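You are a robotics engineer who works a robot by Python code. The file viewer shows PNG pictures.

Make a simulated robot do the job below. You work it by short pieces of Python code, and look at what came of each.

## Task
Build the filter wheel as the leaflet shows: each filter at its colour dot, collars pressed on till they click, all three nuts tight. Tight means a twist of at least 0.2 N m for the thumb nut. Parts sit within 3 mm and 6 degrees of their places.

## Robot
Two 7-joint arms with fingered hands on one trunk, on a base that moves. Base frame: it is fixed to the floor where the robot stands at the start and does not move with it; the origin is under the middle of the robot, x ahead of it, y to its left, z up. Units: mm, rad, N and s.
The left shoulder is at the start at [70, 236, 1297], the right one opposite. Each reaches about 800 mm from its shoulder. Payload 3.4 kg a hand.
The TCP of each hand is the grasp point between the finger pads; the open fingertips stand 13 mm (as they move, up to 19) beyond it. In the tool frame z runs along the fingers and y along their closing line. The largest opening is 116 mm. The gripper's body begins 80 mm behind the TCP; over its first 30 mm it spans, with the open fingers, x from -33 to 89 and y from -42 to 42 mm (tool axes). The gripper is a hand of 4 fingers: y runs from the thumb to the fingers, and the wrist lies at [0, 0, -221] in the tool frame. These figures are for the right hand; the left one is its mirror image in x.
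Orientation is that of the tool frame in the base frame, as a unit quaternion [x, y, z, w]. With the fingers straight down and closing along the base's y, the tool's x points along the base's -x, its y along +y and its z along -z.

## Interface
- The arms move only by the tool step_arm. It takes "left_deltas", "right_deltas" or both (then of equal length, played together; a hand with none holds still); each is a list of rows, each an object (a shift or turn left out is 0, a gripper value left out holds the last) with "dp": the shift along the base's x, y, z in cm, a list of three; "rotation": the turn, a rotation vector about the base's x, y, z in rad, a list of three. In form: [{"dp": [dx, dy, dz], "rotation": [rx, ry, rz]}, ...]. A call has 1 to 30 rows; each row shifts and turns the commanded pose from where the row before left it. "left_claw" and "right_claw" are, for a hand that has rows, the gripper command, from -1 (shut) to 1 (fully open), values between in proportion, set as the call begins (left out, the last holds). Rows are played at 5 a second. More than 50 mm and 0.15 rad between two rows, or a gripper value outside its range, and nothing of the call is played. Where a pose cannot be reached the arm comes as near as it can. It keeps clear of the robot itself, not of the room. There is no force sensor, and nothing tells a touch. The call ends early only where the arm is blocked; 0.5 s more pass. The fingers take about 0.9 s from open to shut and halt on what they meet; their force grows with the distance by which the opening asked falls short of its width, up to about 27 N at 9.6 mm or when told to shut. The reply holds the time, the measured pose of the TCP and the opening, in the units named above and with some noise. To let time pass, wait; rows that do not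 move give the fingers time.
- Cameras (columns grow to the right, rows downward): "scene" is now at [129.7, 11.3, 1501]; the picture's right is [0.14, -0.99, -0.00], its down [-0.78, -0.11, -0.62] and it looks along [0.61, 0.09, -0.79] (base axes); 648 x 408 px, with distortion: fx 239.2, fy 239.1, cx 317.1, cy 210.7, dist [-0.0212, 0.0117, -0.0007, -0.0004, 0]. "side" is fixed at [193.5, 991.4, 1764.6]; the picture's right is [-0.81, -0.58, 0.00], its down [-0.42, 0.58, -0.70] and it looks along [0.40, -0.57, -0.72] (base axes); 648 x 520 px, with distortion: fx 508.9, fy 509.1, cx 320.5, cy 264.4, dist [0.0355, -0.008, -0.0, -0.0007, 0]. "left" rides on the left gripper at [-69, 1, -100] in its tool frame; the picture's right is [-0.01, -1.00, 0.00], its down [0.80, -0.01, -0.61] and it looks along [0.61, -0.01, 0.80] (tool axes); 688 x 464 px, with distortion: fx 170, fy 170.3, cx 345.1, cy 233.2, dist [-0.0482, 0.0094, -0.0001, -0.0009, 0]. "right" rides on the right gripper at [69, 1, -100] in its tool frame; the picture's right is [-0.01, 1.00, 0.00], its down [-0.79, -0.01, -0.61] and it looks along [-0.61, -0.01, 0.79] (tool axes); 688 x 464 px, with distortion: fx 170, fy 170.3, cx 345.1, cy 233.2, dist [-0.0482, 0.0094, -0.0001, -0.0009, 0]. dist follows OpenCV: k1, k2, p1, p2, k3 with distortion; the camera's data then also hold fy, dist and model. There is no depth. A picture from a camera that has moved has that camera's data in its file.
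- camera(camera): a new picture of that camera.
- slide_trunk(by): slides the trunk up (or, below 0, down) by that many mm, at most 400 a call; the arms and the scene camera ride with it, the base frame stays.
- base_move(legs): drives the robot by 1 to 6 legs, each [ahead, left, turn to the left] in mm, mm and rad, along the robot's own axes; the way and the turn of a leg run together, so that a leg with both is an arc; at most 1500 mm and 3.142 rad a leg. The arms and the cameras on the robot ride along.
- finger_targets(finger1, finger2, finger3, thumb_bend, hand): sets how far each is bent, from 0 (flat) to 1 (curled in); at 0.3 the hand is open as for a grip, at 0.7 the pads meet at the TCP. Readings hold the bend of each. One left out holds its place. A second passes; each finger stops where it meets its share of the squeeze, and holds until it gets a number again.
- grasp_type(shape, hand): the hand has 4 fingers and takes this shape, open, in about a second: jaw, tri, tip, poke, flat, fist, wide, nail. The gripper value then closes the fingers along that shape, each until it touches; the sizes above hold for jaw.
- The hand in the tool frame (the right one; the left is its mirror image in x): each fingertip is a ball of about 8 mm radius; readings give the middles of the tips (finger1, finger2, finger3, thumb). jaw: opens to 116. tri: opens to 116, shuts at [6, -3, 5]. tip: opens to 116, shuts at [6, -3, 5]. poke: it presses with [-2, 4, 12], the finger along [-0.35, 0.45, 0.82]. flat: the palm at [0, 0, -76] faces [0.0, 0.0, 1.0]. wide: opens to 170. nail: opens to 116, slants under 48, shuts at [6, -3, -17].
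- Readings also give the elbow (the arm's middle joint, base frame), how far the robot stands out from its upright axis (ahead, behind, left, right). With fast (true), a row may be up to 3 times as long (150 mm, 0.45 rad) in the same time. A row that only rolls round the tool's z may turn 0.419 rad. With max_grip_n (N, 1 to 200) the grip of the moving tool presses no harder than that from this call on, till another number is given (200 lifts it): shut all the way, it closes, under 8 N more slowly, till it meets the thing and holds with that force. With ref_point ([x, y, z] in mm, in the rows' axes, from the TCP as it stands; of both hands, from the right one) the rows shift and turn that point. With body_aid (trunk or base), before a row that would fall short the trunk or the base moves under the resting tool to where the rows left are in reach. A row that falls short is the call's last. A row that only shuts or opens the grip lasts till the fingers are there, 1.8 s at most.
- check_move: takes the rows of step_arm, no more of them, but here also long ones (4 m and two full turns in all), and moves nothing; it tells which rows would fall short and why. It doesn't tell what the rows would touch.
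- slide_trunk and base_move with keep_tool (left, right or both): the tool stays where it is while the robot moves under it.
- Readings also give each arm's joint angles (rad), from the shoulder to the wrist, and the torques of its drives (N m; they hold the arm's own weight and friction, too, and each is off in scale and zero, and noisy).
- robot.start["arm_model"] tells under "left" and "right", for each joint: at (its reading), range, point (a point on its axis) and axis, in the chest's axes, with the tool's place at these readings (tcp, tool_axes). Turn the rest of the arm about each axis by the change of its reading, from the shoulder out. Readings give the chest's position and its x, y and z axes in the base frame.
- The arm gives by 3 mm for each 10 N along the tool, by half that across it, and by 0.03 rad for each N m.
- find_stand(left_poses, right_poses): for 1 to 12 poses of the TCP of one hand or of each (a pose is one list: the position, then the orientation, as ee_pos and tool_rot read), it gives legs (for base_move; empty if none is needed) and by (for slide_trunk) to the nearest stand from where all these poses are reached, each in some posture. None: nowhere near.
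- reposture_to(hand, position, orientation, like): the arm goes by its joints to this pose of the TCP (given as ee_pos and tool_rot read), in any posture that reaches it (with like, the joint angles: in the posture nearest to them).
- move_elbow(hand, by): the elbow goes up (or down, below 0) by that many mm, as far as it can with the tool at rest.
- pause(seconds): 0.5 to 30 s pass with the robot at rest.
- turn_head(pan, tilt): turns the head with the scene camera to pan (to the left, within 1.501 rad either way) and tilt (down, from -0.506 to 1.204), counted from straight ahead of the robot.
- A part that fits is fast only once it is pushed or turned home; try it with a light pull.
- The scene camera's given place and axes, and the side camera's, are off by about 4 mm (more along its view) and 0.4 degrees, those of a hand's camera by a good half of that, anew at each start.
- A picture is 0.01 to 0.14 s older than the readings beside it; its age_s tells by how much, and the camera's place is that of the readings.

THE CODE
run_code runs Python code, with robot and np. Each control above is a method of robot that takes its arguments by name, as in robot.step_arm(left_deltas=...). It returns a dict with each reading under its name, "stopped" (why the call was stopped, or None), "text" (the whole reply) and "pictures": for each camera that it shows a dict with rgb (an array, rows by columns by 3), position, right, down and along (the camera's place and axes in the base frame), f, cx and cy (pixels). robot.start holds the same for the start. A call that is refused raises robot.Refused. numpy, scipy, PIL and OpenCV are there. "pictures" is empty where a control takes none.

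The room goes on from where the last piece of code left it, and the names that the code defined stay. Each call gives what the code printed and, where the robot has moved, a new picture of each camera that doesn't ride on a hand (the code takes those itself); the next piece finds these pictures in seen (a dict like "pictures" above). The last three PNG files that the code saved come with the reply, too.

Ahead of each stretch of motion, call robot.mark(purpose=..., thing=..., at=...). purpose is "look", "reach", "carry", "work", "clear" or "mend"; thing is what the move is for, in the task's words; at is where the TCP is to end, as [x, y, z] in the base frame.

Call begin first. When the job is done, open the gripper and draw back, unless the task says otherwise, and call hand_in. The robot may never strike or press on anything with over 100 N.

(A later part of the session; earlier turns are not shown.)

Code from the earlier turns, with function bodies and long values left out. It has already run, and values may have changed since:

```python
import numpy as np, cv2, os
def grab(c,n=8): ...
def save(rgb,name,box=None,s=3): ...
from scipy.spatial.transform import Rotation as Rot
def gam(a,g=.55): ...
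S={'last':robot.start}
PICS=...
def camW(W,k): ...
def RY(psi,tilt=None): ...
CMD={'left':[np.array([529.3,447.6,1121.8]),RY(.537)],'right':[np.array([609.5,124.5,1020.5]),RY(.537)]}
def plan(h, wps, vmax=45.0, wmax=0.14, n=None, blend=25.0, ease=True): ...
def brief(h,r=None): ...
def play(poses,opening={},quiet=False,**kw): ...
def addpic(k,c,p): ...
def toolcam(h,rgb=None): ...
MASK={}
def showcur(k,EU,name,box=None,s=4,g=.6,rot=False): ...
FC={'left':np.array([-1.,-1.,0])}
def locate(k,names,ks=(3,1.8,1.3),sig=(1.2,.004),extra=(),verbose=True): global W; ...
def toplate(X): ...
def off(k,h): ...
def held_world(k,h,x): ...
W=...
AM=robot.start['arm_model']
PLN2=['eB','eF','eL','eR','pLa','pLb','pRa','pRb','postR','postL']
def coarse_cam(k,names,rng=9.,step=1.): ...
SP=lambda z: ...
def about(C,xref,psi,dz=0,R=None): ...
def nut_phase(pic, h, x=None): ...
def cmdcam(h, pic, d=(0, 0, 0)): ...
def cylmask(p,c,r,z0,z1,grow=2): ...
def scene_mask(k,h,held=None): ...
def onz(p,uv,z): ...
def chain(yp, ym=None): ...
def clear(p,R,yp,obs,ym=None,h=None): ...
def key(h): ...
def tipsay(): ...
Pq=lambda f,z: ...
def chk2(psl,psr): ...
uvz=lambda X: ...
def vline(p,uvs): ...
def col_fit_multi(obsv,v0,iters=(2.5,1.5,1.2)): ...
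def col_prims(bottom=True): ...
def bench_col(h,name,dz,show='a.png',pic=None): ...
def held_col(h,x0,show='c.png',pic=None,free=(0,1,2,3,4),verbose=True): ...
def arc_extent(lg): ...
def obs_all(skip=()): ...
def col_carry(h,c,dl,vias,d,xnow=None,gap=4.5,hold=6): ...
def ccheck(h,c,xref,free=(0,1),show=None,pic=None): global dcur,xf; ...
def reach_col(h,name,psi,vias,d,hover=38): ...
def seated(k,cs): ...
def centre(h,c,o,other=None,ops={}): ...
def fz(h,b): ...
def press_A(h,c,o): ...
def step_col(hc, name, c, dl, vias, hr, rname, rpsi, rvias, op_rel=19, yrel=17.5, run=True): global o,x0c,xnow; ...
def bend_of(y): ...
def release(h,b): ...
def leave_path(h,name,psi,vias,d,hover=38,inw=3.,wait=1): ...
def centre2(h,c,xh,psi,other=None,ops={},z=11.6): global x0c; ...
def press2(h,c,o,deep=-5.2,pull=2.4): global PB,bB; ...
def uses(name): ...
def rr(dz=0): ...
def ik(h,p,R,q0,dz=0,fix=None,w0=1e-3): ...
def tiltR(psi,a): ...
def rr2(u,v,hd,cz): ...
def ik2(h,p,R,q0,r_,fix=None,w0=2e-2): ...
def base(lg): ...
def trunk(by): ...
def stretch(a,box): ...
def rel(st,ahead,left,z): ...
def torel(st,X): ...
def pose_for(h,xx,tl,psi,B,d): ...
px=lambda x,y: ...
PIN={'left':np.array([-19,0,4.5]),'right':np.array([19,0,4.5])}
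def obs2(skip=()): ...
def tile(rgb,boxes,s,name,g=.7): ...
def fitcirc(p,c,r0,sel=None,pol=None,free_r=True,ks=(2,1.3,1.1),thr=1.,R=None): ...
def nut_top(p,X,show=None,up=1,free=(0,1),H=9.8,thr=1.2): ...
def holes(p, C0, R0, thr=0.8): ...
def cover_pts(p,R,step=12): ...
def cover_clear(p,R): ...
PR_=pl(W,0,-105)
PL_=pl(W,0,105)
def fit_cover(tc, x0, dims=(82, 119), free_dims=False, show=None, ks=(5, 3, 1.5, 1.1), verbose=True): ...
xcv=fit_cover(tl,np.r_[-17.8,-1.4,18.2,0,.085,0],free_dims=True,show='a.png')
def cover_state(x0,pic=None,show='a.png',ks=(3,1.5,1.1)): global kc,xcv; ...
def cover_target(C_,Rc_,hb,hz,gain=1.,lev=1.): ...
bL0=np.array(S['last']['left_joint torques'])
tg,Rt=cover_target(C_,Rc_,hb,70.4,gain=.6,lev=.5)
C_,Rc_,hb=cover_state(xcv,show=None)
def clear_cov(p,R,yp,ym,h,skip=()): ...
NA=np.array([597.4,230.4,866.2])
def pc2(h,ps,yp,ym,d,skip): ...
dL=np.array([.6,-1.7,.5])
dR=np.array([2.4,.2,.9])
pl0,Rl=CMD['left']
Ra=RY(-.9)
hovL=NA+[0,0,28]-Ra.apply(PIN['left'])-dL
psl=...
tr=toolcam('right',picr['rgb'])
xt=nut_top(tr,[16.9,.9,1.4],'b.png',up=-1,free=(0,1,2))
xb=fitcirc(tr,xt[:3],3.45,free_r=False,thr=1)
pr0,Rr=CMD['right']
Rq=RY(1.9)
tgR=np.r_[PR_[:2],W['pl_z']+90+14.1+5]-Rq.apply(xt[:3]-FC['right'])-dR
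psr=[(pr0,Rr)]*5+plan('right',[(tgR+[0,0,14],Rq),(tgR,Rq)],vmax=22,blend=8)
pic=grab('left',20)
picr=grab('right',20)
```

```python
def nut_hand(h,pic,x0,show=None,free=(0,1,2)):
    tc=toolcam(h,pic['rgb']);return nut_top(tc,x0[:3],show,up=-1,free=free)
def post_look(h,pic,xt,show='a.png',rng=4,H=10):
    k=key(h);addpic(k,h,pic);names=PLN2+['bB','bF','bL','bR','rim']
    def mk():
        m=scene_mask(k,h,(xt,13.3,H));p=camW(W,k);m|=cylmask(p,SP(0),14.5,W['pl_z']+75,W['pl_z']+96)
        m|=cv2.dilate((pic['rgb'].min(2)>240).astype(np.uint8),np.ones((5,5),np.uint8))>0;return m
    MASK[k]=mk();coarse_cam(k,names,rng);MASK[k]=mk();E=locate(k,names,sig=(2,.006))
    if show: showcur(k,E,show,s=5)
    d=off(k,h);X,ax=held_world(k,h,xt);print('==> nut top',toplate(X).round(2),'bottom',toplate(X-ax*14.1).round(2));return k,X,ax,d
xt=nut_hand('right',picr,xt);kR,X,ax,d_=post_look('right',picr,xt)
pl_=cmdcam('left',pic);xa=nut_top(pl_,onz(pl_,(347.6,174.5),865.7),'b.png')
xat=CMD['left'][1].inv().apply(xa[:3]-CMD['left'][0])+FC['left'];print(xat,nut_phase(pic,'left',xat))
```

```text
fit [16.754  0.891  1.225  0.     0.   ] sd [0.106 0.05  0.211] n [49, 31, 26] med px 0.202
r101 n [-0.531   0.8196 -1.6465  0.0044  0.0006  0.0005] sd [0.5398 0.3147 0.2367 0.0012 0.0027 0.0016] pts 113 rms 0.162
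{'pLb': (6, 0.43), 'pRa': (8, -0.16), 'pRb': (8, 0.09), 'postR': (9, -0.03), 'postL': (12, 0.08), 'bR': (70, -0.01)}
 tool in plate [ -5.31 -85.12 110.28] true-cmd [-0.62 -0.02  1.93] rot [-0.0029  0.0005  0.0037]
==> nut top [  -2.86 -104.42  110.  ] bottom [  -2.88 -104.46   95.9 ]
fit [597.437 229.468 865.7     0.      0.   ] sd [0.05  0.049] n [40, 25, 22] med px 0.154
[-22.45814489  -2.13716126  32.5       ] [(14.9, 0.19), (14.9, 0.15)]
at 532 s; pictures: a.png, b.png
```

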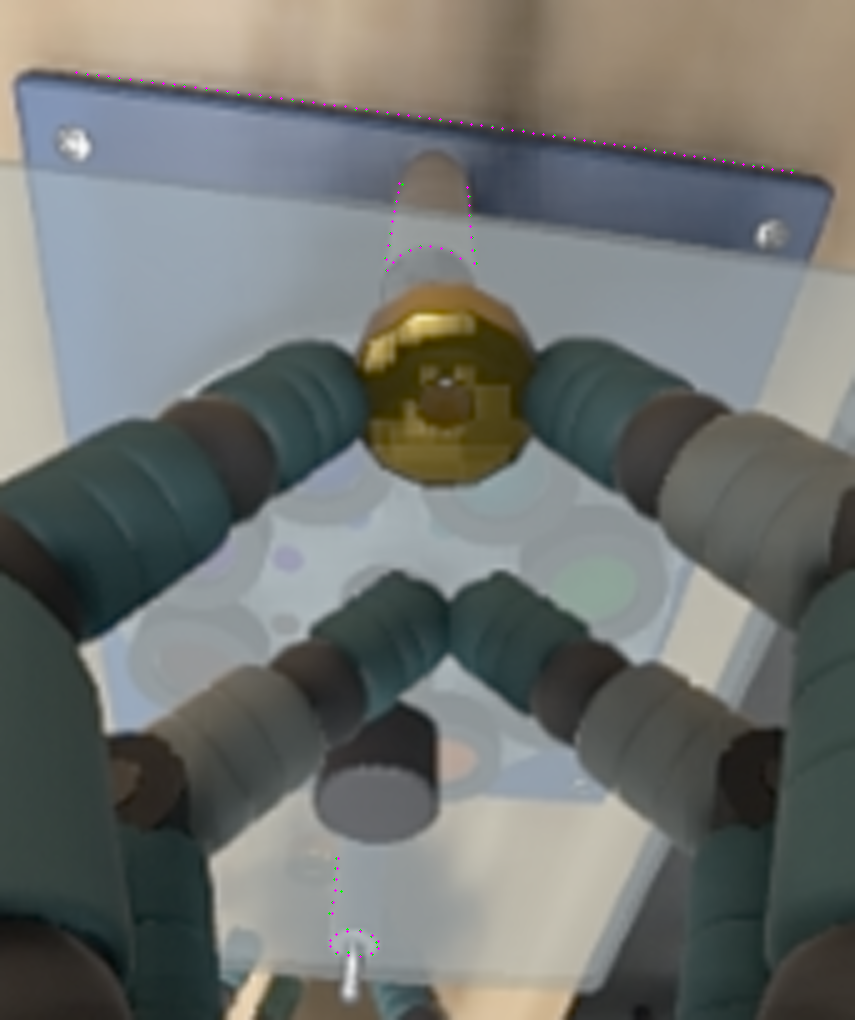

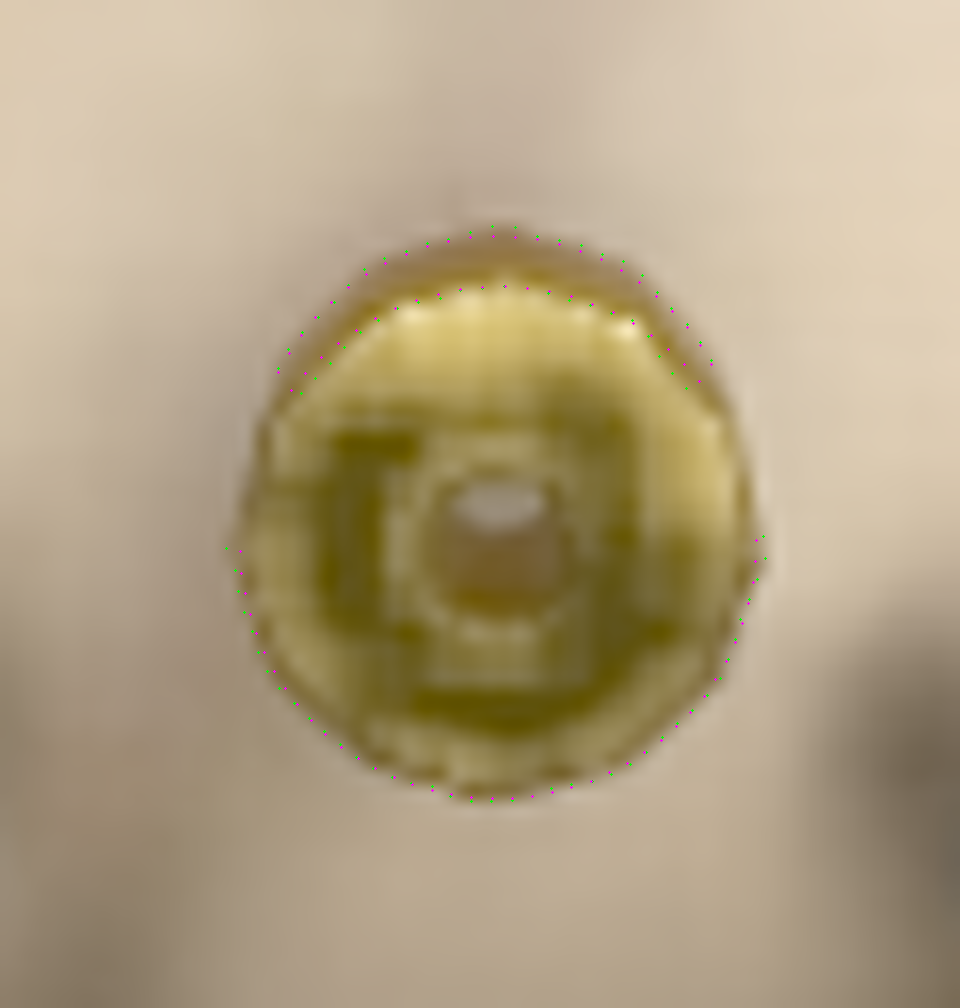

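```python
print(xt,xa,FC,dL)
brief('right');brief('left')
pr=grab('right');save(gam(pr['rgb'],.6) if 'gam' in globals() else pr['rgb'],'b.png',box=(220,120,480,330),s=5)
k,X,ax,d=post_look('right',pr,xt)
print(X,ax,d)
ps=grab('side');save(ps['rgb'],'c.png',s=2)
```

```text
[16.75432667  0.8914738   1.22519017  0.          0.        ] [597.43723835 229.46759819 865.7          0.           0.        ] {'left': array([-1., -1.,  0.]), 'right': array([-2.7,  0.7,  0.9])} [ 0.6 -1.7  0.5]
right t 532.4 pos [623.1 -28.6 971.6] err [-1.9 -1.4  0.5] rerr [0.001 0.002 0.002] yaw 1.902 open 18.3 
  q [1.384, 0.866, -1.335, 1.822, 1.475, -1.689, -2.649] tq [10.68, 1.04, 6.61, 0.01, 0.04, 0.03, -0.19] 
  elbow [393.6, -226.5, 1159.0] tips [[19.2, 18.2, 3.7], [-18.9, 6.9, 0.1], [-19.3, -6.3, 0.8], [18.6, -17.5, 3.9]] [0.63, 0.71, 0.72, 0.63]
left t 532.4 pos [581.8 247.9 897.9] err [-3.2  0.9 -0.3] rerr [ 0.005 -0.003 -0.004] yaw -0.904 open 39.3 
  q [1.382, 0.569, -1.599, 1.941, -1.772, 1.511, -0.983] tq [11.71, 0.22, 5.34, 0.99, -0.06, -0.11, 0.02] 
  elbow [528.2, 547.4, 1148.2] tips [[-18.5, 29.0, 5.5], [19.3, 27.4, 5.1], [19.0, -27.7, 5.2], [-18.9, -27.8, 5.6]] [0.56, 0.56, 0.56, 0.56]
r102 n [-0.54    0.8181 -1.6623  0.0044  0.0007  0.0005] sd [0.5383 0.3152 0.2358 0.0012 0.0027 0.0016] pts 113 rms 0.162
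{'pLb': (6, 0.43), 'pRa': (8, -0.17), 'pRb': (8, 0.08), 'postR': (9, -0.04), 'postL': (12, 0.07), 'bR': (70, -0.01)}
 tool in plate [ -5.31 -85.13 110.29] true-cmd [-0.62 -0.03  1.95] rot [-0.0029  0.0005  0.0037]
==> nut top [  -2.86 -104.43  110.02] bottom [  -2.87 -104.47   95.92]
[630.60453254 -45.64529881 972.76170304] [0.00051372 0.00288186 0.99999572] [-0.61774158 -0.02825169  1.9478401 ]
at 532 s; pictures: b.png, a.png, c.png
```

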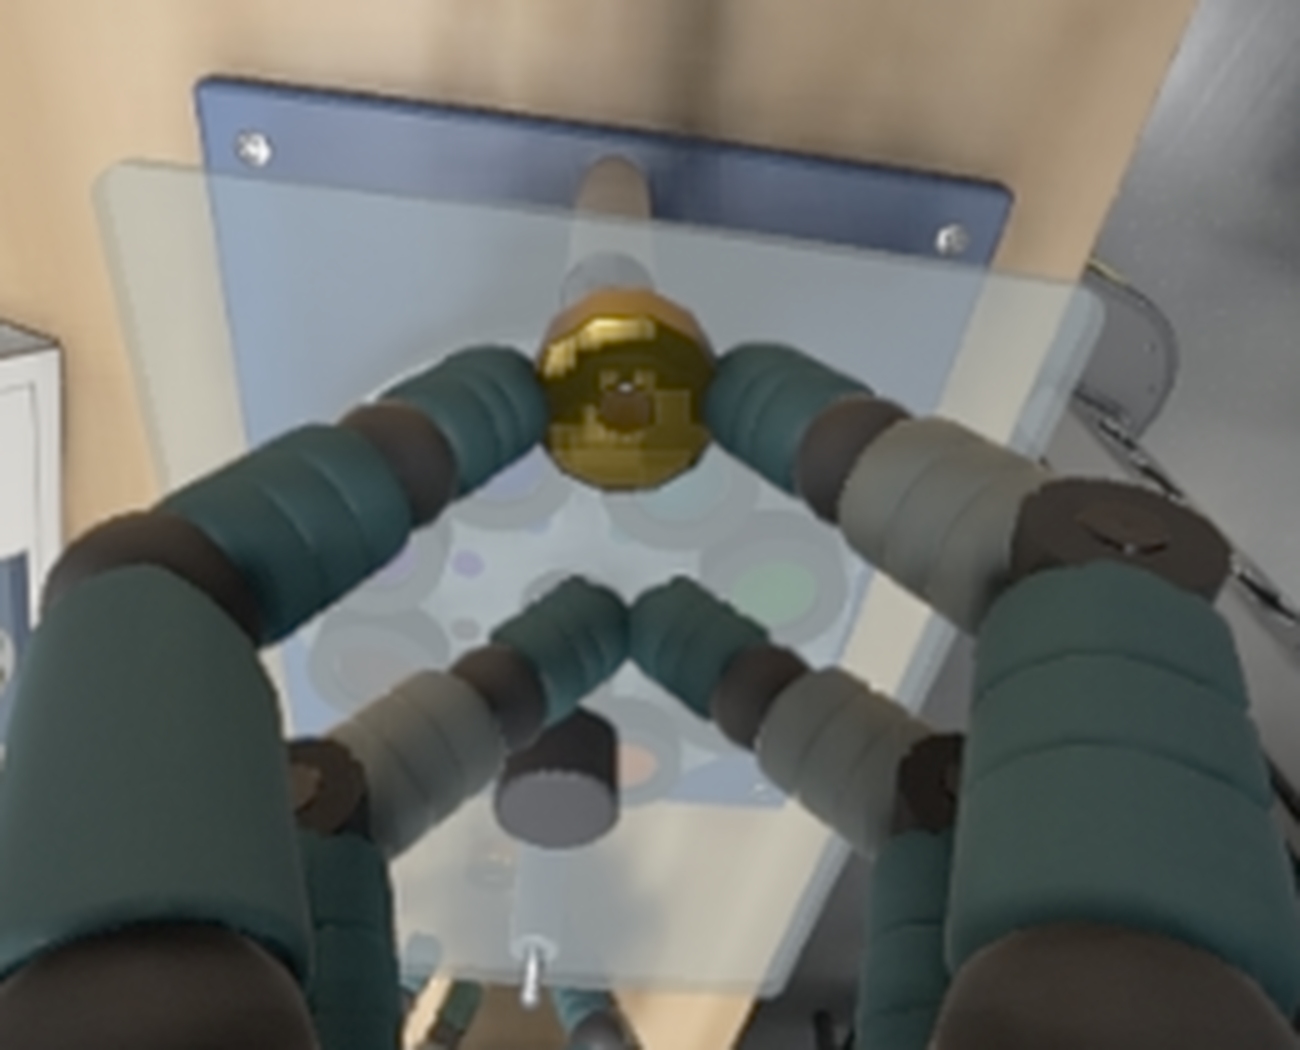

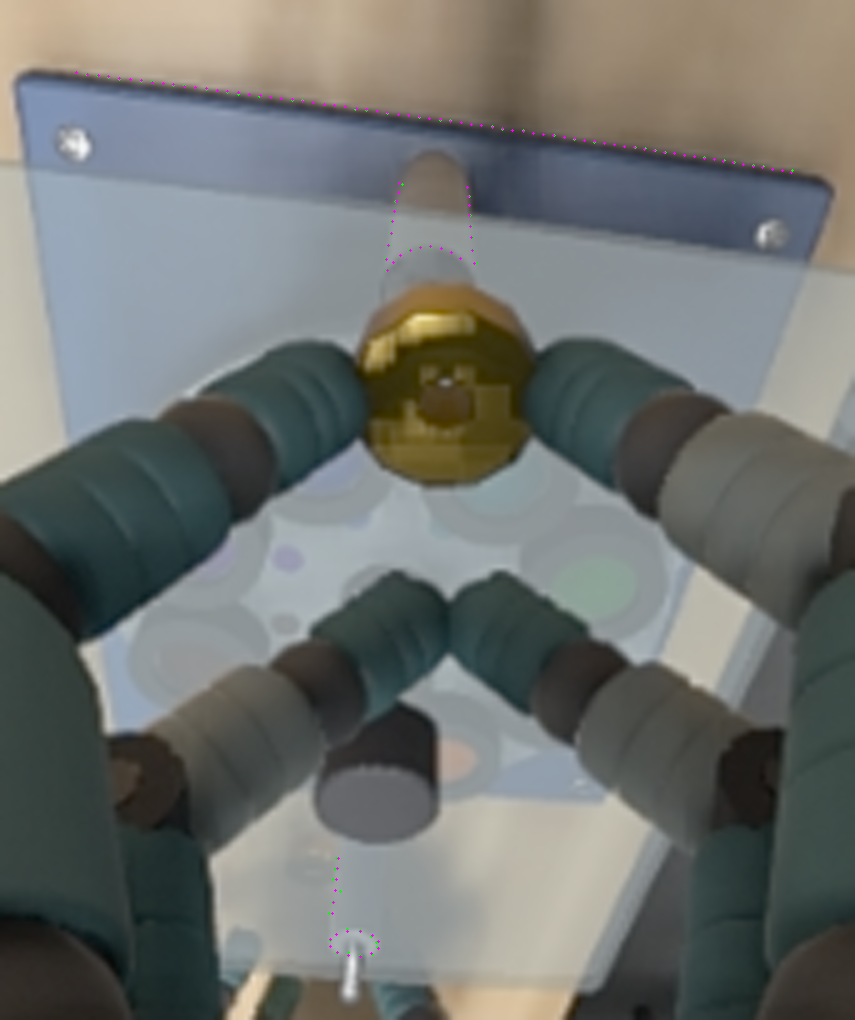

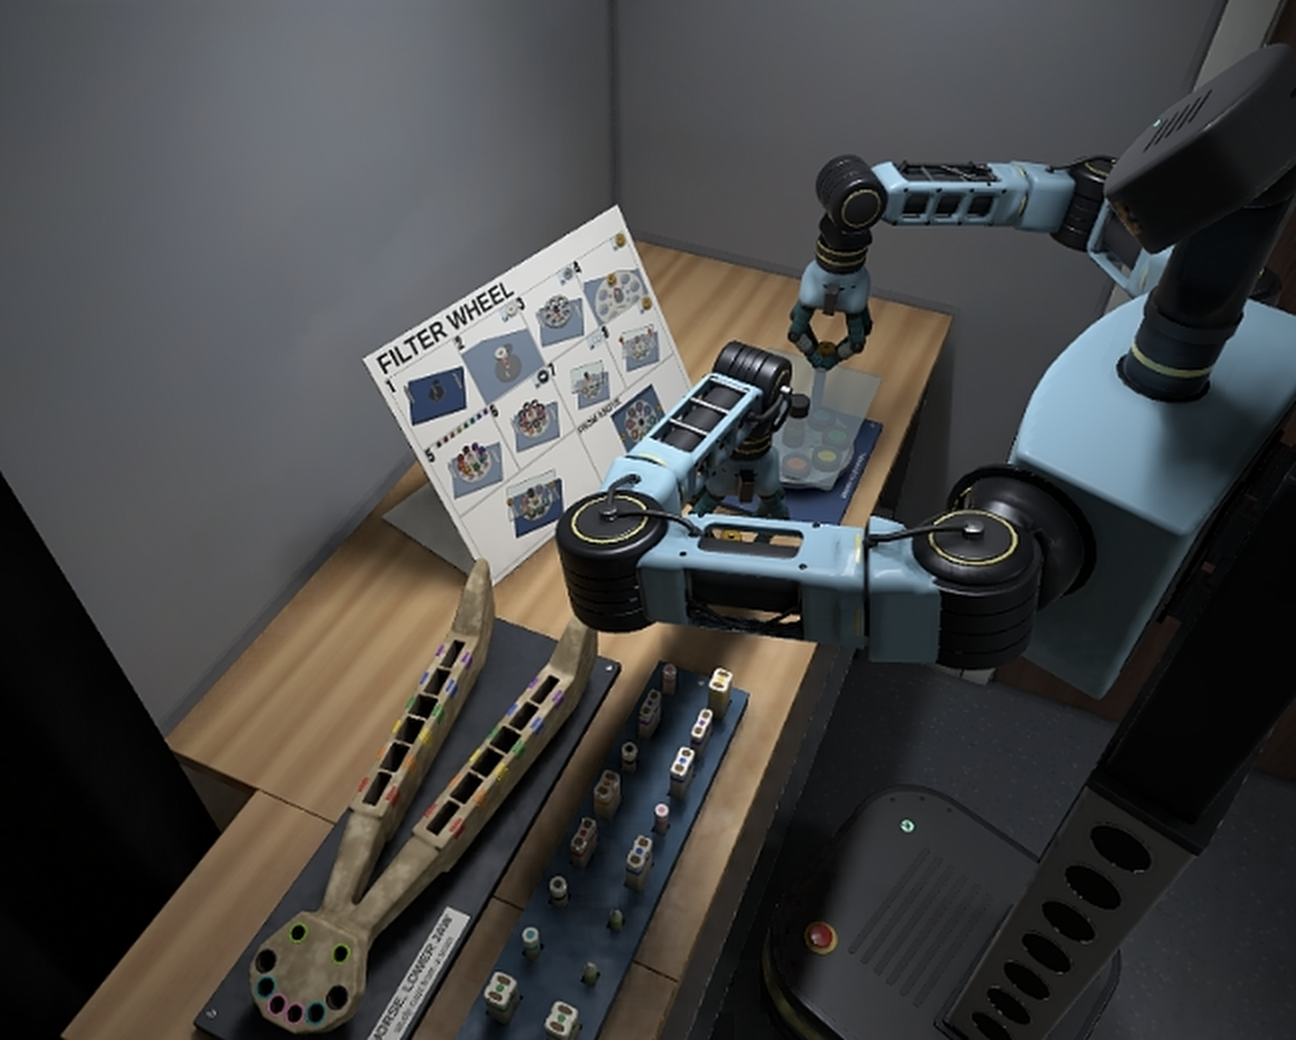

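```python
ya=0.197;ea=np.array([np.cos(ya),np.sin(ya),0]);eb=np.array([-np.sin(ya),np.cos(ya),0])
pR=CMD['right'][0]+2.87*ea-0.53*eb+[0,0,-4.2]
psr=plan('right',[(pR,None)],vmax=3)
Rl=RY(-0.64);xrefL=np.array([-18.7,0,0.6]);pL=xa[:3]-Rl.apply(xrefL)
psl=plan('left',[(pL,Rl)],vmax=9,wmax=.08)
print(len(psl),len(psr),pL,pR)
print(pc2('left',psl,28,28,dL,('nutA','nutR')))
if chk2(psl,psr):
    robot.mark(purpose='carry',thing='thumb nut to the right post (left hand reaches for the other thumb nut)',at=[float(v) for v in pR])
    play({'left':psl,'right':psr})
    pr=grab('right');k,X,ax,d=post_look('right',pr,xt)
    pl_=grab('left');x=nut_hand('left',pl_,np.array([-19.5,-1,.6]),show='b.png');print(x,nut_phase(pl_,'left',x))
    save(gam(pr['rgb'],.6),'c.png',box=(300,140,390,240),s=12)
```

```text
6 4 [582.43804768 240.63515294 866.3       ] [627.96429859 -27.12533903 966.88905773]
[(19.5, 'cover'), (17.6, 'cover'), (16.8, 'cover'), (16.5, 'cover'), (14.6, 'cover'), (12.8, 'cover')]
every row is in reach
left fingertips at the last pose, as now bent (base frame): [[613.0, 252.0, 861.0], [582.0, 274.0, 861.0], [549.0, 229.0, 861.0], [579.0, 206.0, 861.0]]
right fingertips at the last pose, as now bent (base frame): [[616.0, -52.0, 963.0], [614.0, -12.0, 968.0], [626.0, -8.0, 966.0], [649.0, -40.0, 963.0]]
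left t 534.0 pos [580.9 240.1 865.9] err [-1.5 -0.5 -0.4] rerr [ 0.011 -0.004 -0.007] yaw -0.647 open 39.3 
  q [1.318, 0.532, -1.627, 1.895, -1.845, 1.477, -0.719] tq [11.61, 0.11, 5.05, 1.38, -0.09, -0.13, 0.04] 
  elbow [526.9, 541.1, 1128.5] tips [[-18.5, 29.0, 5.5], [19.3, 27.4, 5.1], [19.0, -27.7, 5.2], [-18.9, -27.8, 5.6]] [0.56, 0.56, 0.56, 0.56]
right t 534.0 pos [625.6 -27.3 970.2] err [-2.4 -0.2  3.3] rerr [0.001 0.002 0.002] yaw 1.902 open 18.3 
  q [1.381, 0.855, -1.339, 1.806, 1.468, -1.682, -2.656] tq [10.44, 0.55, 6.6, 0.18, 0.0, 0.05, -0.12] 
  elbow [396.4, -224.9, 1159.7] tips [[19.2, 18.2, 3.7], [-18.9, 6.9, 0.1], [-19.3, -6.3, 0.8], [18.6, -17.5, 3.9]] [0.63, 0.71, 0.72, 0.63]
r103 n [0.1717 0.6055 0.1481 0.0038 0.0001 0.0017] sd [0.6306 0.3446 0.2308 0.0013 0.003  0.0018] pts 114 rms 0.168
{'pLa': (4, -0.26), 'pLb': (6, 0.29), 'pRa': (8, -0.37), 'pRb': (8, 0.2), 'postR': (6, 0.06), 'postL': (12, -0.07), 'bR': (70, -0.01)}
 tool in plate [ -1.81 -85.31 106.71] true-cmd [-0.07  0.44  2.56] rot [-0.0034  0.0013  0.0035]
==> nut top [   0.63 -104.61  106.44] bottom [   0.6  -104.65   92.34]
fit [-19.571  -0.83    0.313   0.      0.   ] sd [0.096 0.041 0.227] n [51, 31, 28] med px 0.205
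[-19.57073789  -0.82999611   0.31301161   0.           0.        ] [(2.1, 0.23), (5.7, 0.19)]
at 534 s; pictures: scene, side, a.png, b.png, c.png
```

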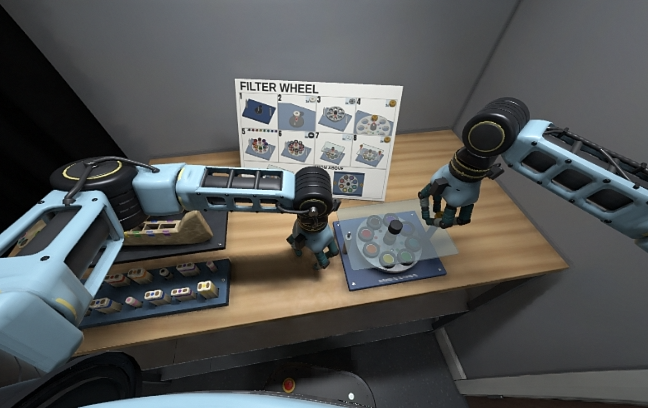

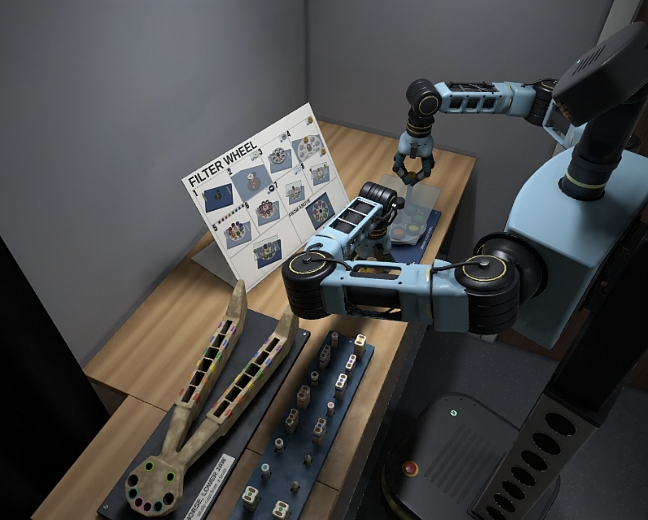

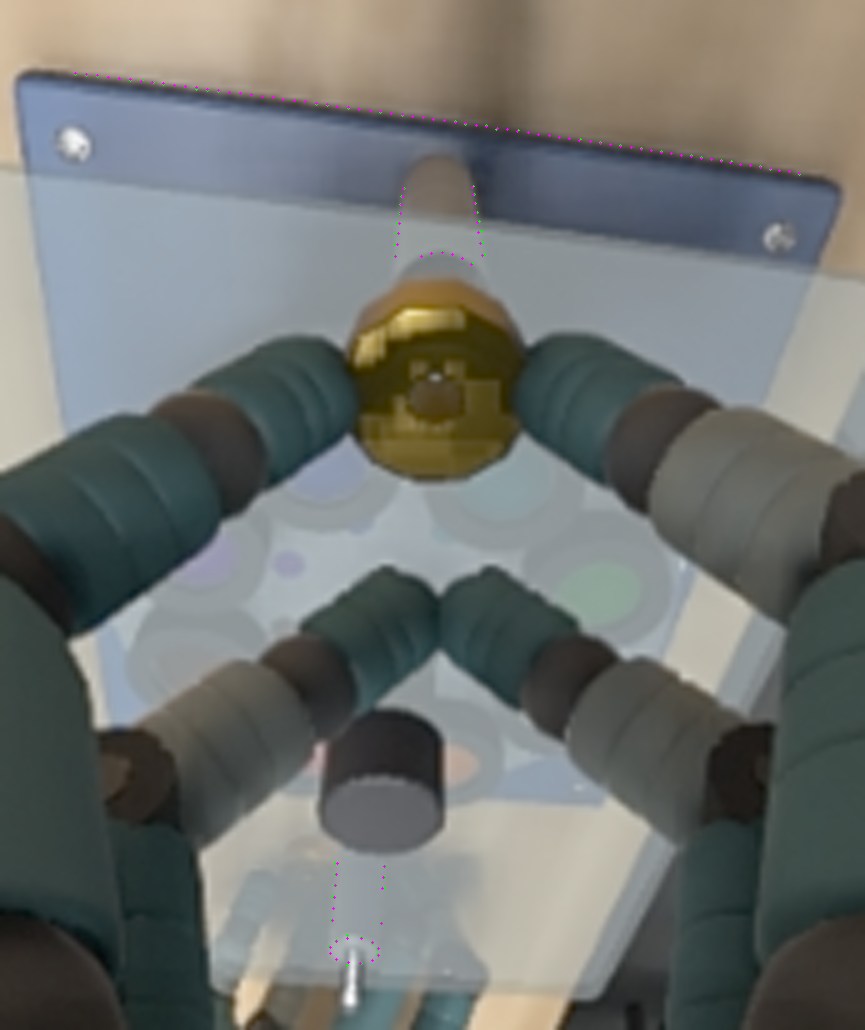

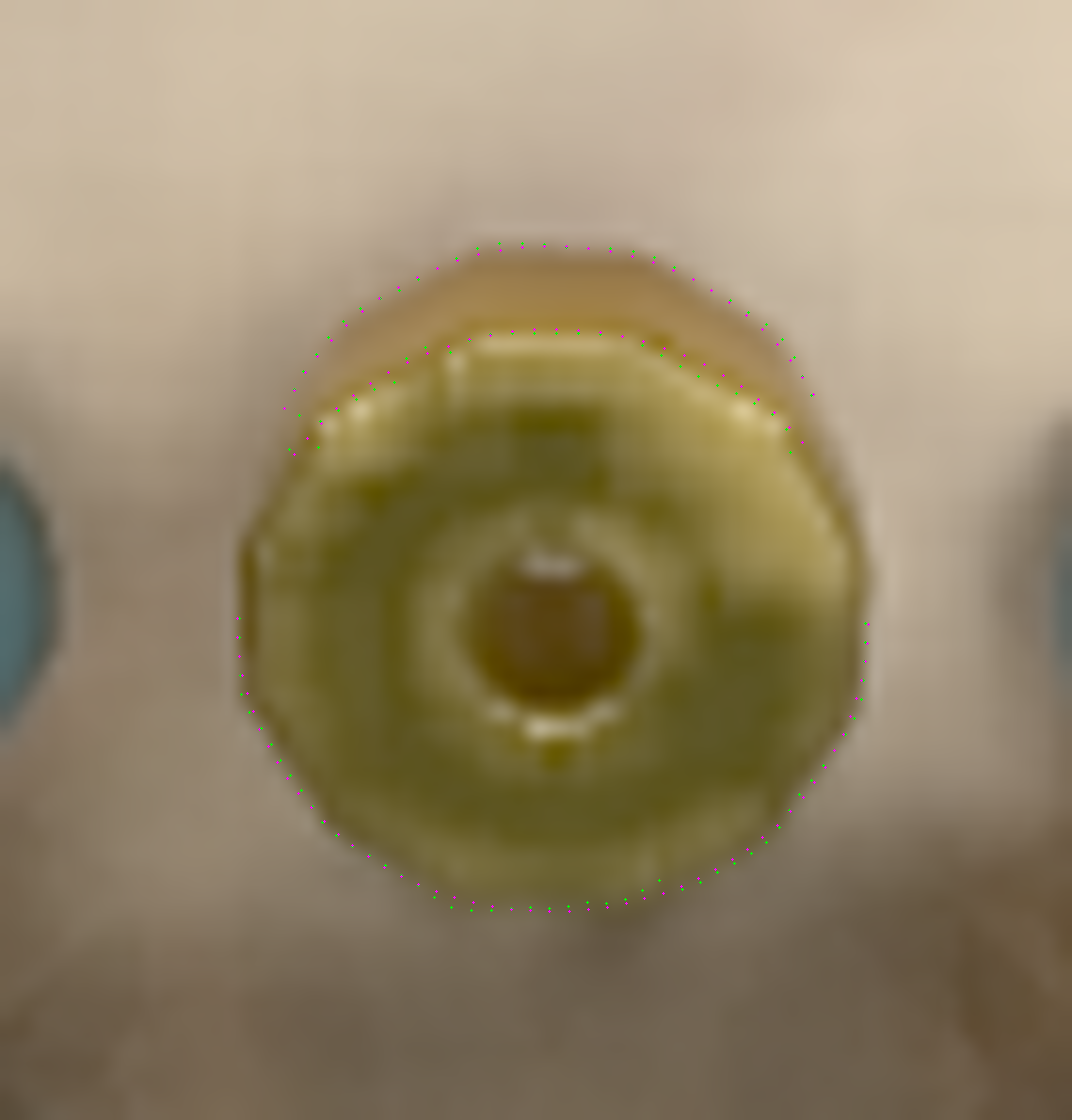

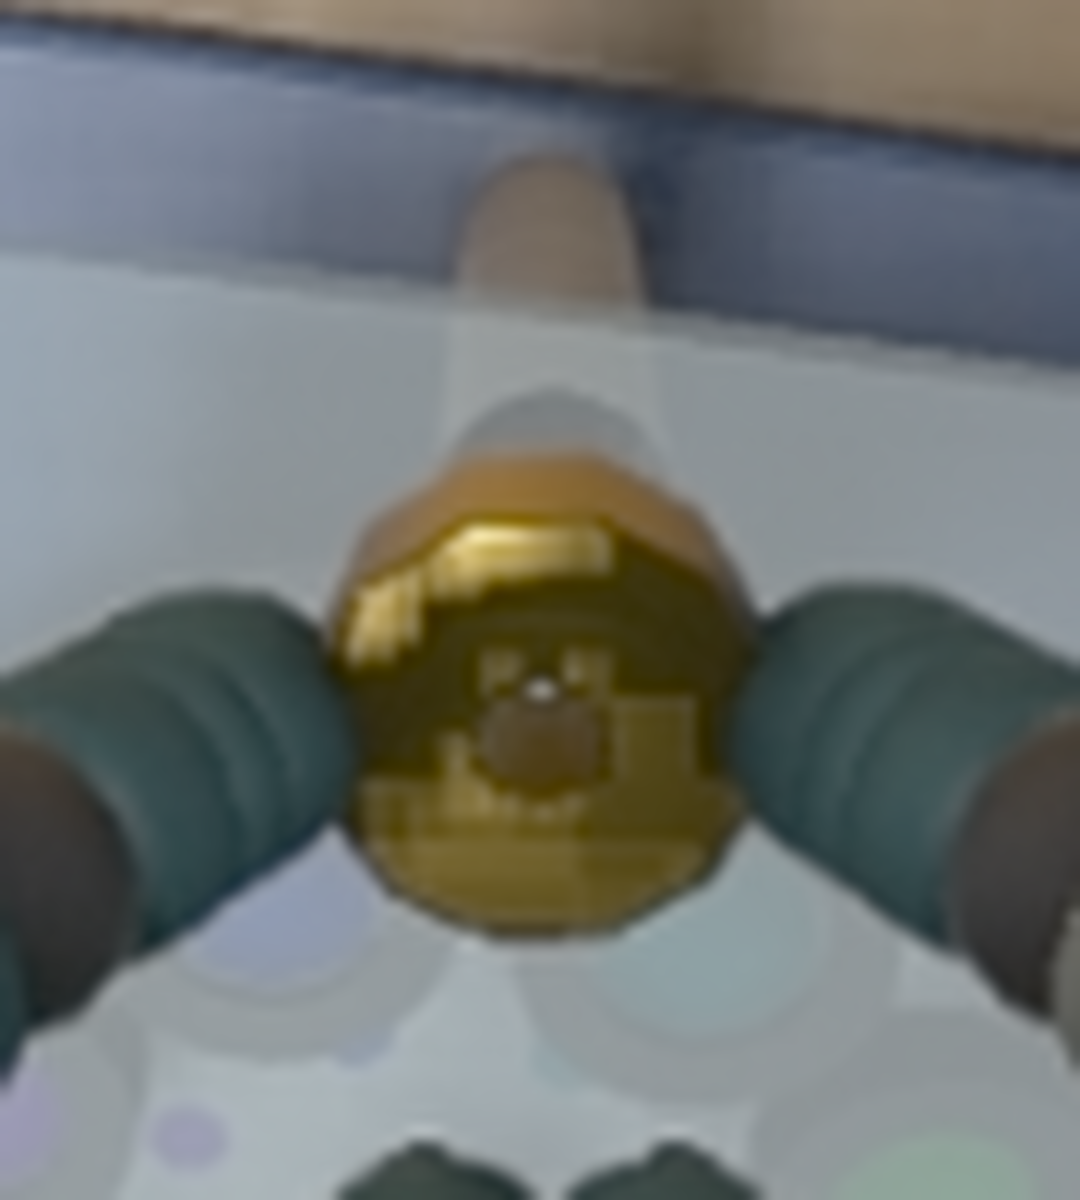

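```python
bR0=np.array(S['last']['right_joint torques'])
p0=CMD['right'][0]-0.45*ea-0.3*eb;Rr=CMD['right'][1]
psr=[(p0+[0,0,-z],Rr) for z in(0.4,1.2,2.2,3.2,4.4,5.8,7.2,8.4,9.2,9.6)]
p1,Rl=CMD['left']
psl=[(p1.copy(),Rl)]*4+[(p1+[0,0,z],Rl) for z in(3,10,20,30,37,40)]
if chk2(psl,psr):
    robot.mark(purpose='carry',thing='thumb nut onto the right stud (left hand lifts the other thumb nut)',at=[float(v) for v in psr[-1][0]])
    play({'left':psl,'right':psr},{'left':15},max_grip_n=9)
    print(fz('right',bR0))
    pr=grab('right');xr=nut_hand('right',pr,xt,show=None);print(xr)
    k,X,ax,d=post_look('right',pr,xr)
    pl_=grab('left');xl=nut_hand('left',pl_,np.array([-19.5,-1,.6]),show='b.png');print(xl,nut_phase(pl_,'left',xl))
    save(gam(pr['rgb'],.6),'c.png',box=(300,140,390,240),s=12)
```

```text
every row is in reach
left fingertips at the last pose, as now bent (base frame): [[613.0, 252.0, 901.0], [582.0, 274.0, 901.0], [549.0, 229.0, 901.0], [579.0, 206.0, 901.0]]
right fingertips at the last pose, as now bent (base frame): [[615.0, -52.0, 954.0], [613.0, -13.0, 958.0], [626.0, -9.0, 957.0], [648.0, -41.0, 954.0]]
left t 537.4 pos [579.7 241.  905.8] err [-2.7  0.4 -0.5] rerr [ 0.011 -0.004 -0.007] yaw -0.647 open 19.9 
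  q [1.377, 0.546, -1.571, 1.937, -1.768, 1.546, -0.707] tq [11.76, -0.74, 5.3, 0.65, -0.11, -0.13, 0.05] 
  elbow [530.3, 541.1, 1143.7] tips [[-18.7, 18.9, 4.3], [19.5, 6.6, -0.4], [19.3, -7.5, -0.4], [-19.2, -16.7, 4.5]] [0.63, 0.72, 0.72, 0.63]
right t 537.4 pos [625.8 -27.9 958.8] err [-1.8 -0.4  1.5] rerr [0.001 0.002 0.002] yaw 1.902 open 18.3 
  q [1.361, 0.857, -1.347, 1.803, 1.452, -1.663, -2.66] tq [10.83, 0.77, 6.94, 0.05, -0.36, 0.38, -0.15] 
  elbow [394.1, -228.8, 1157.5] tips [[19.2, 18.2, 3.7], [-18.9, 6.9, 0.1], [-19.3, -6.3, 0.8], [18.6, -17.5, 3.9]] [0.63, 0.71, 0.72, 0.63]
[-0.72444663  1.98327299 -0.21265983]
fit [16.704  1.069  0.873  0.     0.   ] sd [0.109 0.049 0.22 ] n [46, 31, 24] med px 0.204
[16.70424762  1.06859447  0.87267901  0.          0.        ]
r104 n [ 0.0532 -0.7078  0.0639 -0.0006 -0.0004  0.0005] sd [0.7285 0.8638 0.3492 0.0031 0.0035 0.0019] pts 99 rms 0.162
{'eB': (3, -0.05), 'pLb': (4, 0.3), 'pRa': (7, -0.3), 'pRb': (7, 0.17), 'postL': (8, 0.22), 'bR': (70, -0.01)}
 tool in plate [ -1.94 -86.56  96.04] true-cmd [ 0.42 -0.44  1.5 ] rot [0.0028 0.0033 0.0026]
==> nut top [   0.3  -105.84   96.  ] bottom [   0.26 -105.79   81.9 ]
fit [-19.643  -0.912  -0.619   0.      0.   ] sd [0.111 0.044 0.217] n [51, 31, 29] med px 0.217
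[-19.64301218  -0.91203877  -0.61930192   0.           0.        ] [(4.3, 0.15), (3.0, 0.2)]
at 537 s; pictures: scene, side, a.png, b.png, c.png
```

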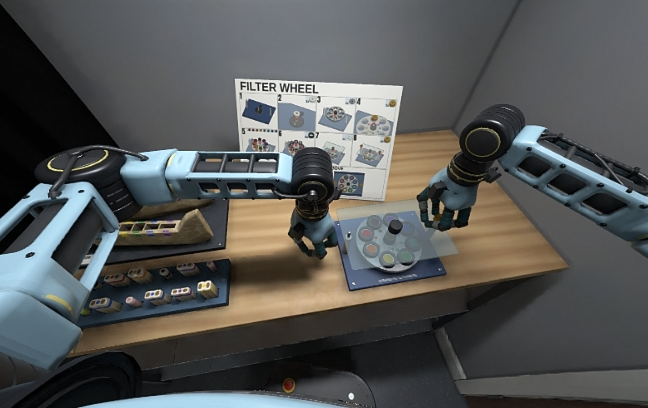

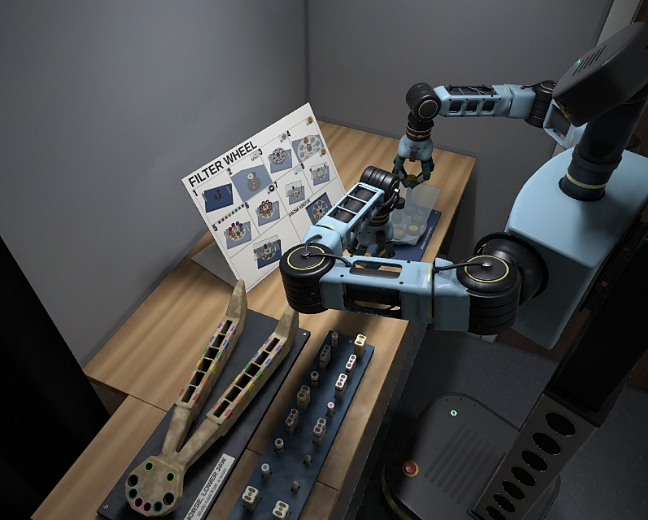

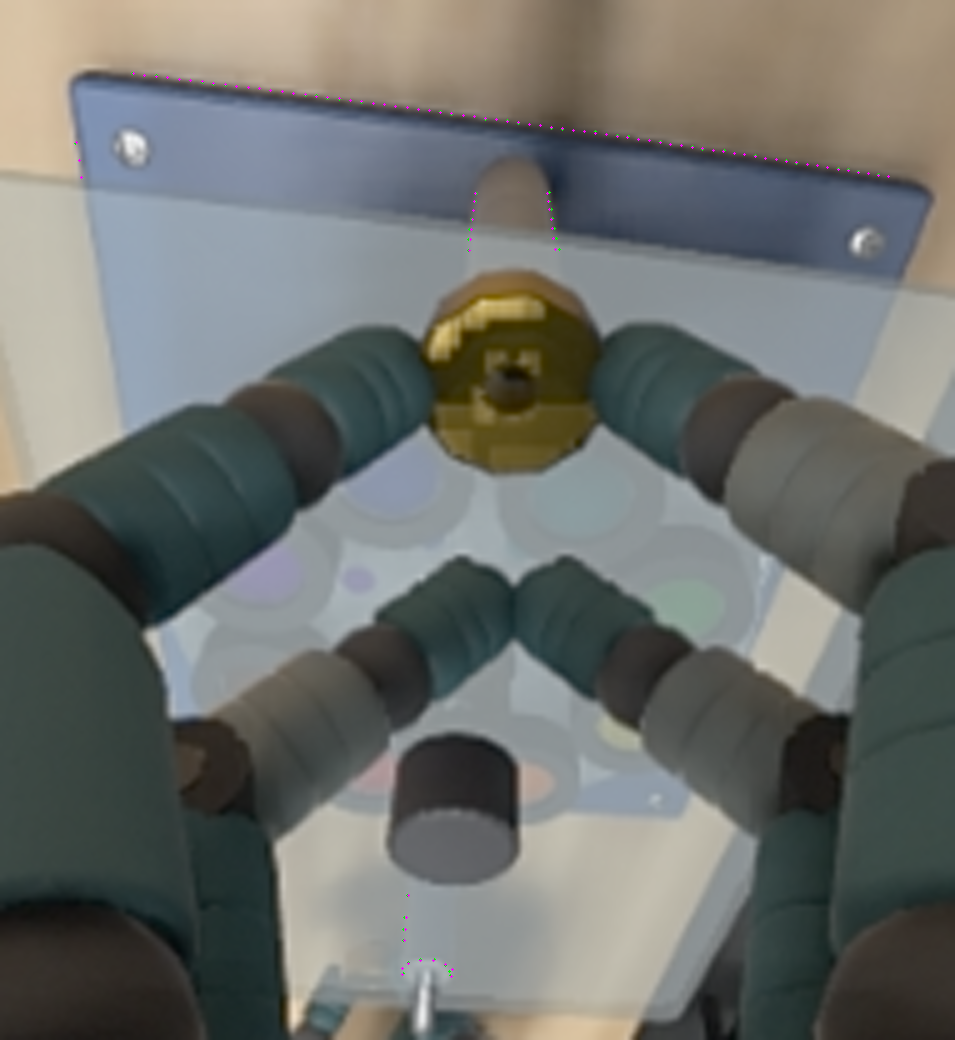

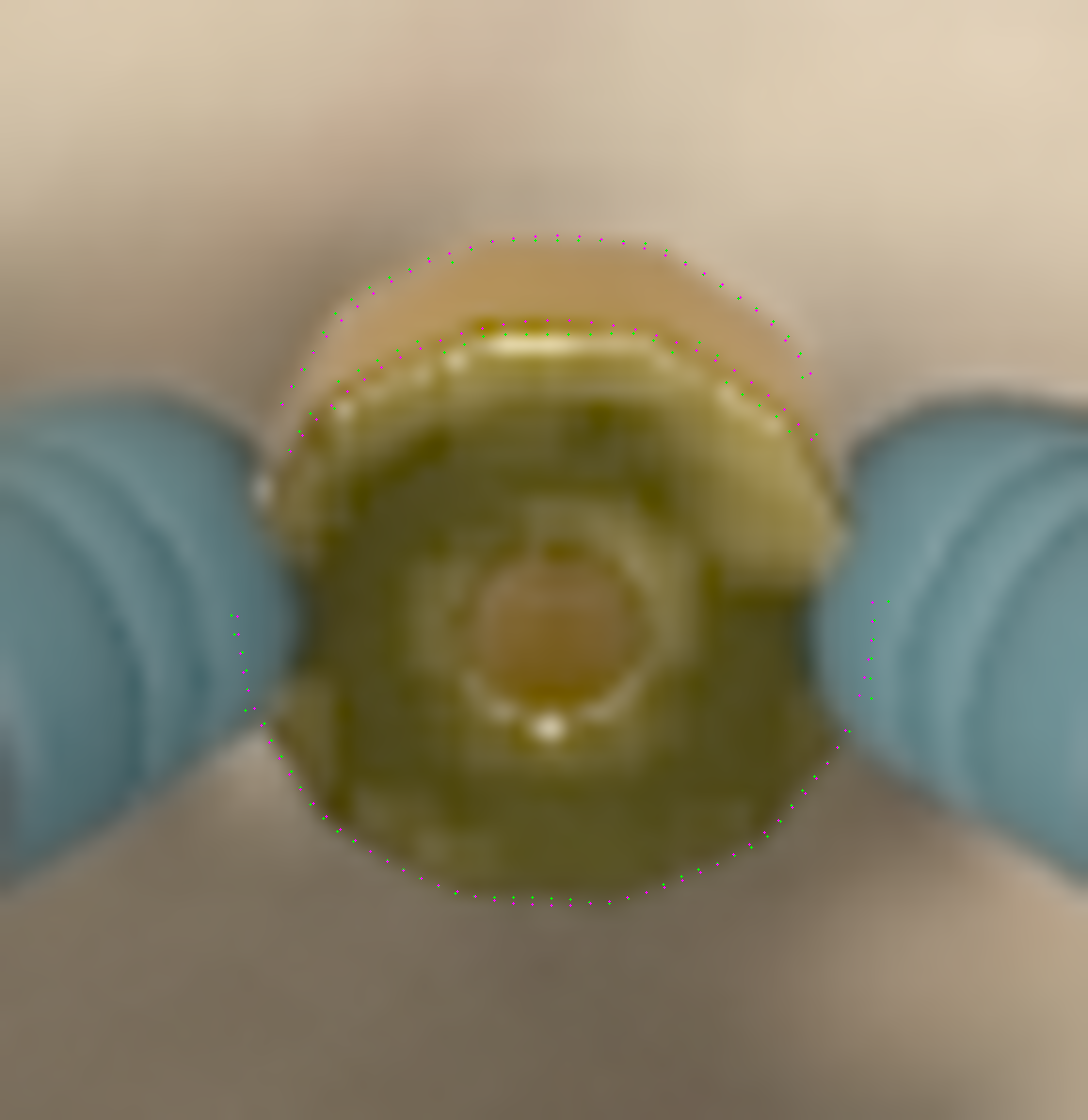

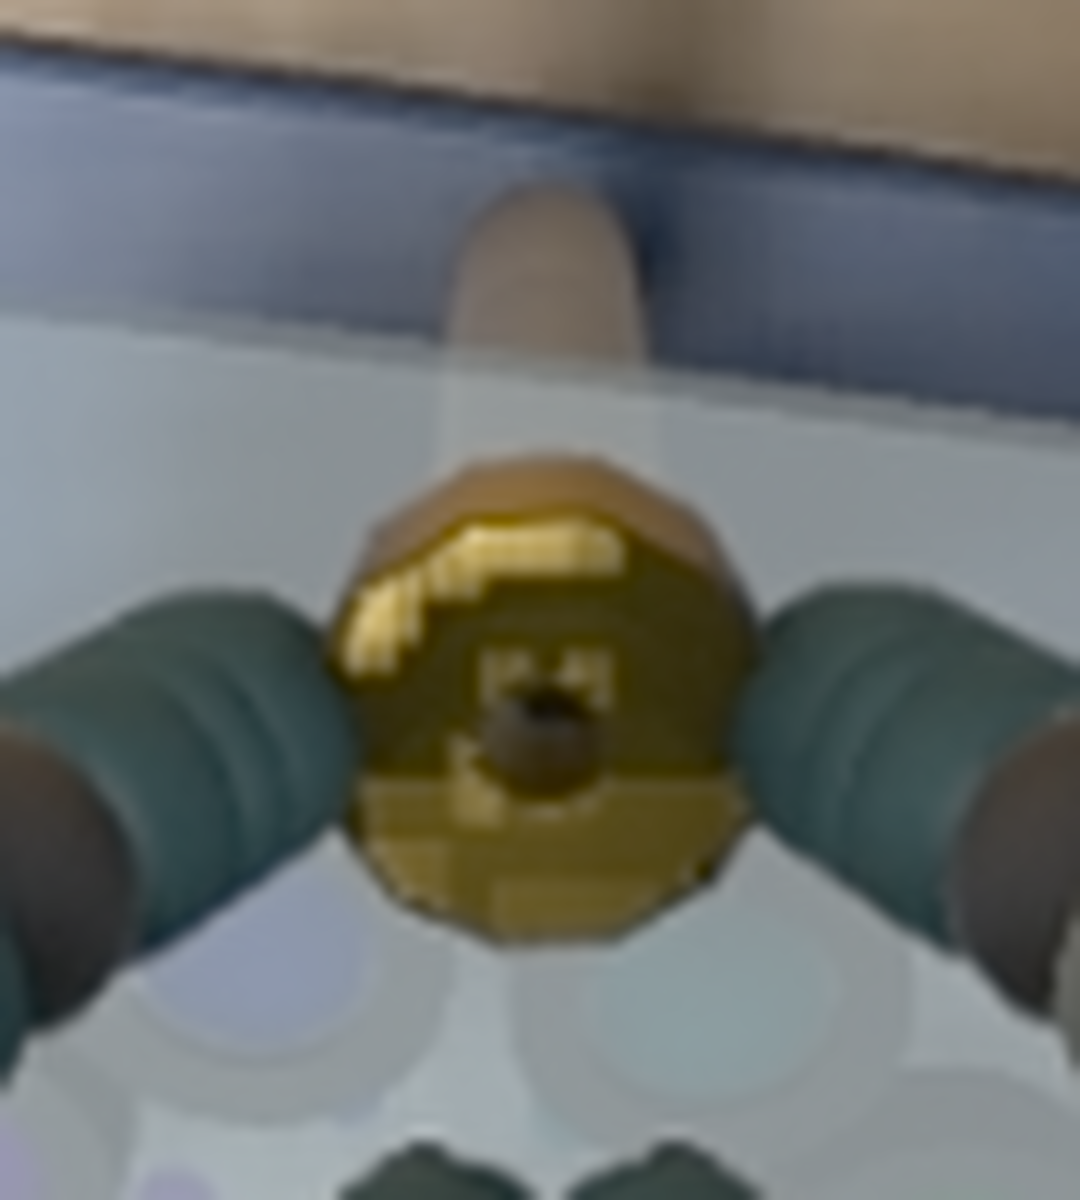

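```python
print(AM['left']['range'][6],AM['right']['range'][6])
xfR=xr[:3]-FC['right'];xfL=xl[:3]-FC['left'];print(xfR,xfL)
CR=CMD['right'][0]+CMD['right'][1].apply(xfR);print('CR',CR,PR_)
CLg=np.r_[np.array(PL_)[:2],862.75+95]-dL
for h,Cc,xf,q0,rng_ in(('right',CR,xfR,S['last']['right_joint angles'],np.arange(2.2,-3.9,-.4)),('left',CLg,xfL,S['last']['left_joint angles'],np.r_[np.arange(-.6,3.9,.4),np.arange(3.4,-3,-.5)])):
    q=np.array(q0)
    for psi in rng_:
        p,R=about(Cc,xf,psi);q,e,pts=ik2(h,p,R,q,S['last']);print(h,round(psi,2),q.round(2),round(e,4))
```

```text
[-3.00197, 3.00197] [-3.00197, 3.00197]
[19.40424762  0.36859447 -0.02732099] [-18.64301218   0.08796123  -0.61930192]
CR [633.50611072 -45.98901816 957.31637871] [633.51958267 -45.64811735 862.74567606]
right 2.2 [ 1.36  0.86 -1.36  1.8   1.45 -1.65 -2.97] 0.0
right 1.8 [ 1.36  0.83 -1.35  1.77  1.44 -1.66 -2.57] 0.0
right 1.4 [ 1.35  0.81 -1.34  1.73  1.43 -1.67 -2.19] 0.0
right 1.0 [ 1.35  0.8  -1.32  1.69  1.42 -1.67 -1.82] 0.0
right 0.6 [ 1.34  0.79 -1.31  1.66  1.42 -1.68 -1.44] 0.0
right 0.2 [ 1.33  0.8  -1.29  1.65  1.41 -1.68 -1.07] 0.0
right -0.2 [ 1.31  0.81 -1.27  1.65  1.4  -1.69 -0.69] 0.0
right -0.6 [ 1.3   0.83 -1.25  1.66  1.4  -1.7  -0.3 ] 0.0
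right -1.0 [ 1.28  0.86 -1.23  1.69  1.39 -1.7   0.1 ] 0.0
right -1.4 [ 1.26  0.88 -1.21  1.72  1.39 -1.71  0.51] 0.0
right -1.8 [ 1.24  0.9  -1.2   1.76  1.39 -1.72  0.92] 0.0
right -2.2 [ 1.22  0.91 -1.18  1.79  1.38 -1.72  1.34] 0.0
right -2.6 [ 1.2   0.91 -1.16  1.82  1.38 -1.74  1.77] 0.0
right -3.0 [ 1.18  0.89 -1.14  1.84  1.37 -1.75  2.19] 0.0
right -3.4 [ 1.17  0.87 -1.13  1.84  1.36 -1.76  2.6 ] 0.0
right -3.8 [ 1.11  0.82 -1.05  1.82  1.31 -1.81  3.  ] 0.0
left -0.6 [ 1.45  0.31 -1.5   1.76 -1.67  1.63 -0.61] 0.0
left -0.2 [ 1.44  0.28 -1.49  1.75 -1.68  1.64 -0.2 ] 0.0
left 0.2 [ 1.43  0.25 -1.48  1.72 -1.69  1.65  0.2 ] 0.0
left 0.6 [ 1.42  0.23 -1.46  1.69 -1.71  1.66  0.59] 0.0
left 1.0 [ 1.41  0.2  -1.45  1.65 -1.72  1.67  0.97] 0.0
left 1.4 [ 1.4   0.19 -1.43  1.61 -1.74  1.68  1.35] 0.0
left 1.8 [ 1.38  0.18 -1.41  1.58 -1.75  1.69  1.72] 0.0
left 2.2 [ 1.37  0.19 -1.39  1.57 -1.77  1.71  2.09] 0.0
left 2.6 [ 1.35  0.2  -1.37  1.57 -1.79  1.72  2.47] 0.0
left 3.0 [ 1.33  0.22 -1.34  1.58 -1.81  1.74  2.86] 0.0
left 3.4 [ 0.96  0.12 -0.93  1.62 -2.2   2.01  3.  ] 0.1139
left 3.8 [ 0.47 -0.04 -0.58  1.95 -2.81  2.01  3.  ] 0.3869
left 3.4 [ 0.96  0.12 -0.93  1.62 -2.2   2.01  3.  ] 0.1139
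left 2.9 [ 1.04  0.1  -1.02  1.58 -2.15  2.    2.65] 0.0
left 2.4 [ 1.09  0.1  -1.08  1.57 -2.09  1.95  2.19] 0.0
left 1.9 [ 1.13  0.11 -1.14  1.58 -2.03  1.92  1.74] 0.0
left 1.4 [ 1.17  0.13 -1.19  1.61 -1.98  1.89  1.28] 0.0
left 0.9 [ 1.2   0.16 -1.23  1.66 -1.93  1.86  0.83] 0.0
left 0.4 [ 1.22  0.2  -1.27  1.7  -1.89  1.83  0.36] 0.0
left -0.1 [ 1.25  0.24 -1.3   1.74 -1.85  1.81 -0.13] 0.0
left -0.6 [ 1.28  0.28 -1.32  1.76 -1.82  1.78 -0.64] 0.0
left -1.1 [ 1.31  0.3  -1.35  1.75 -1.79  1.75 -1.15] 0.0
left -1.6 [ 1.34  0.31 -1.37  1.73 -1.77  1.73 -1.68] 0.0
left -2.1 [ 1.36  0.3  -1.39  1.69 -1.75  1.71 -2.2 ] 0.0
left -2.6 [ 1.39  0.28 -1.41  1.64 -1.74  1.69 -2.72] 0.0
at 537 s; pictures: none, as the robot has not moved
```

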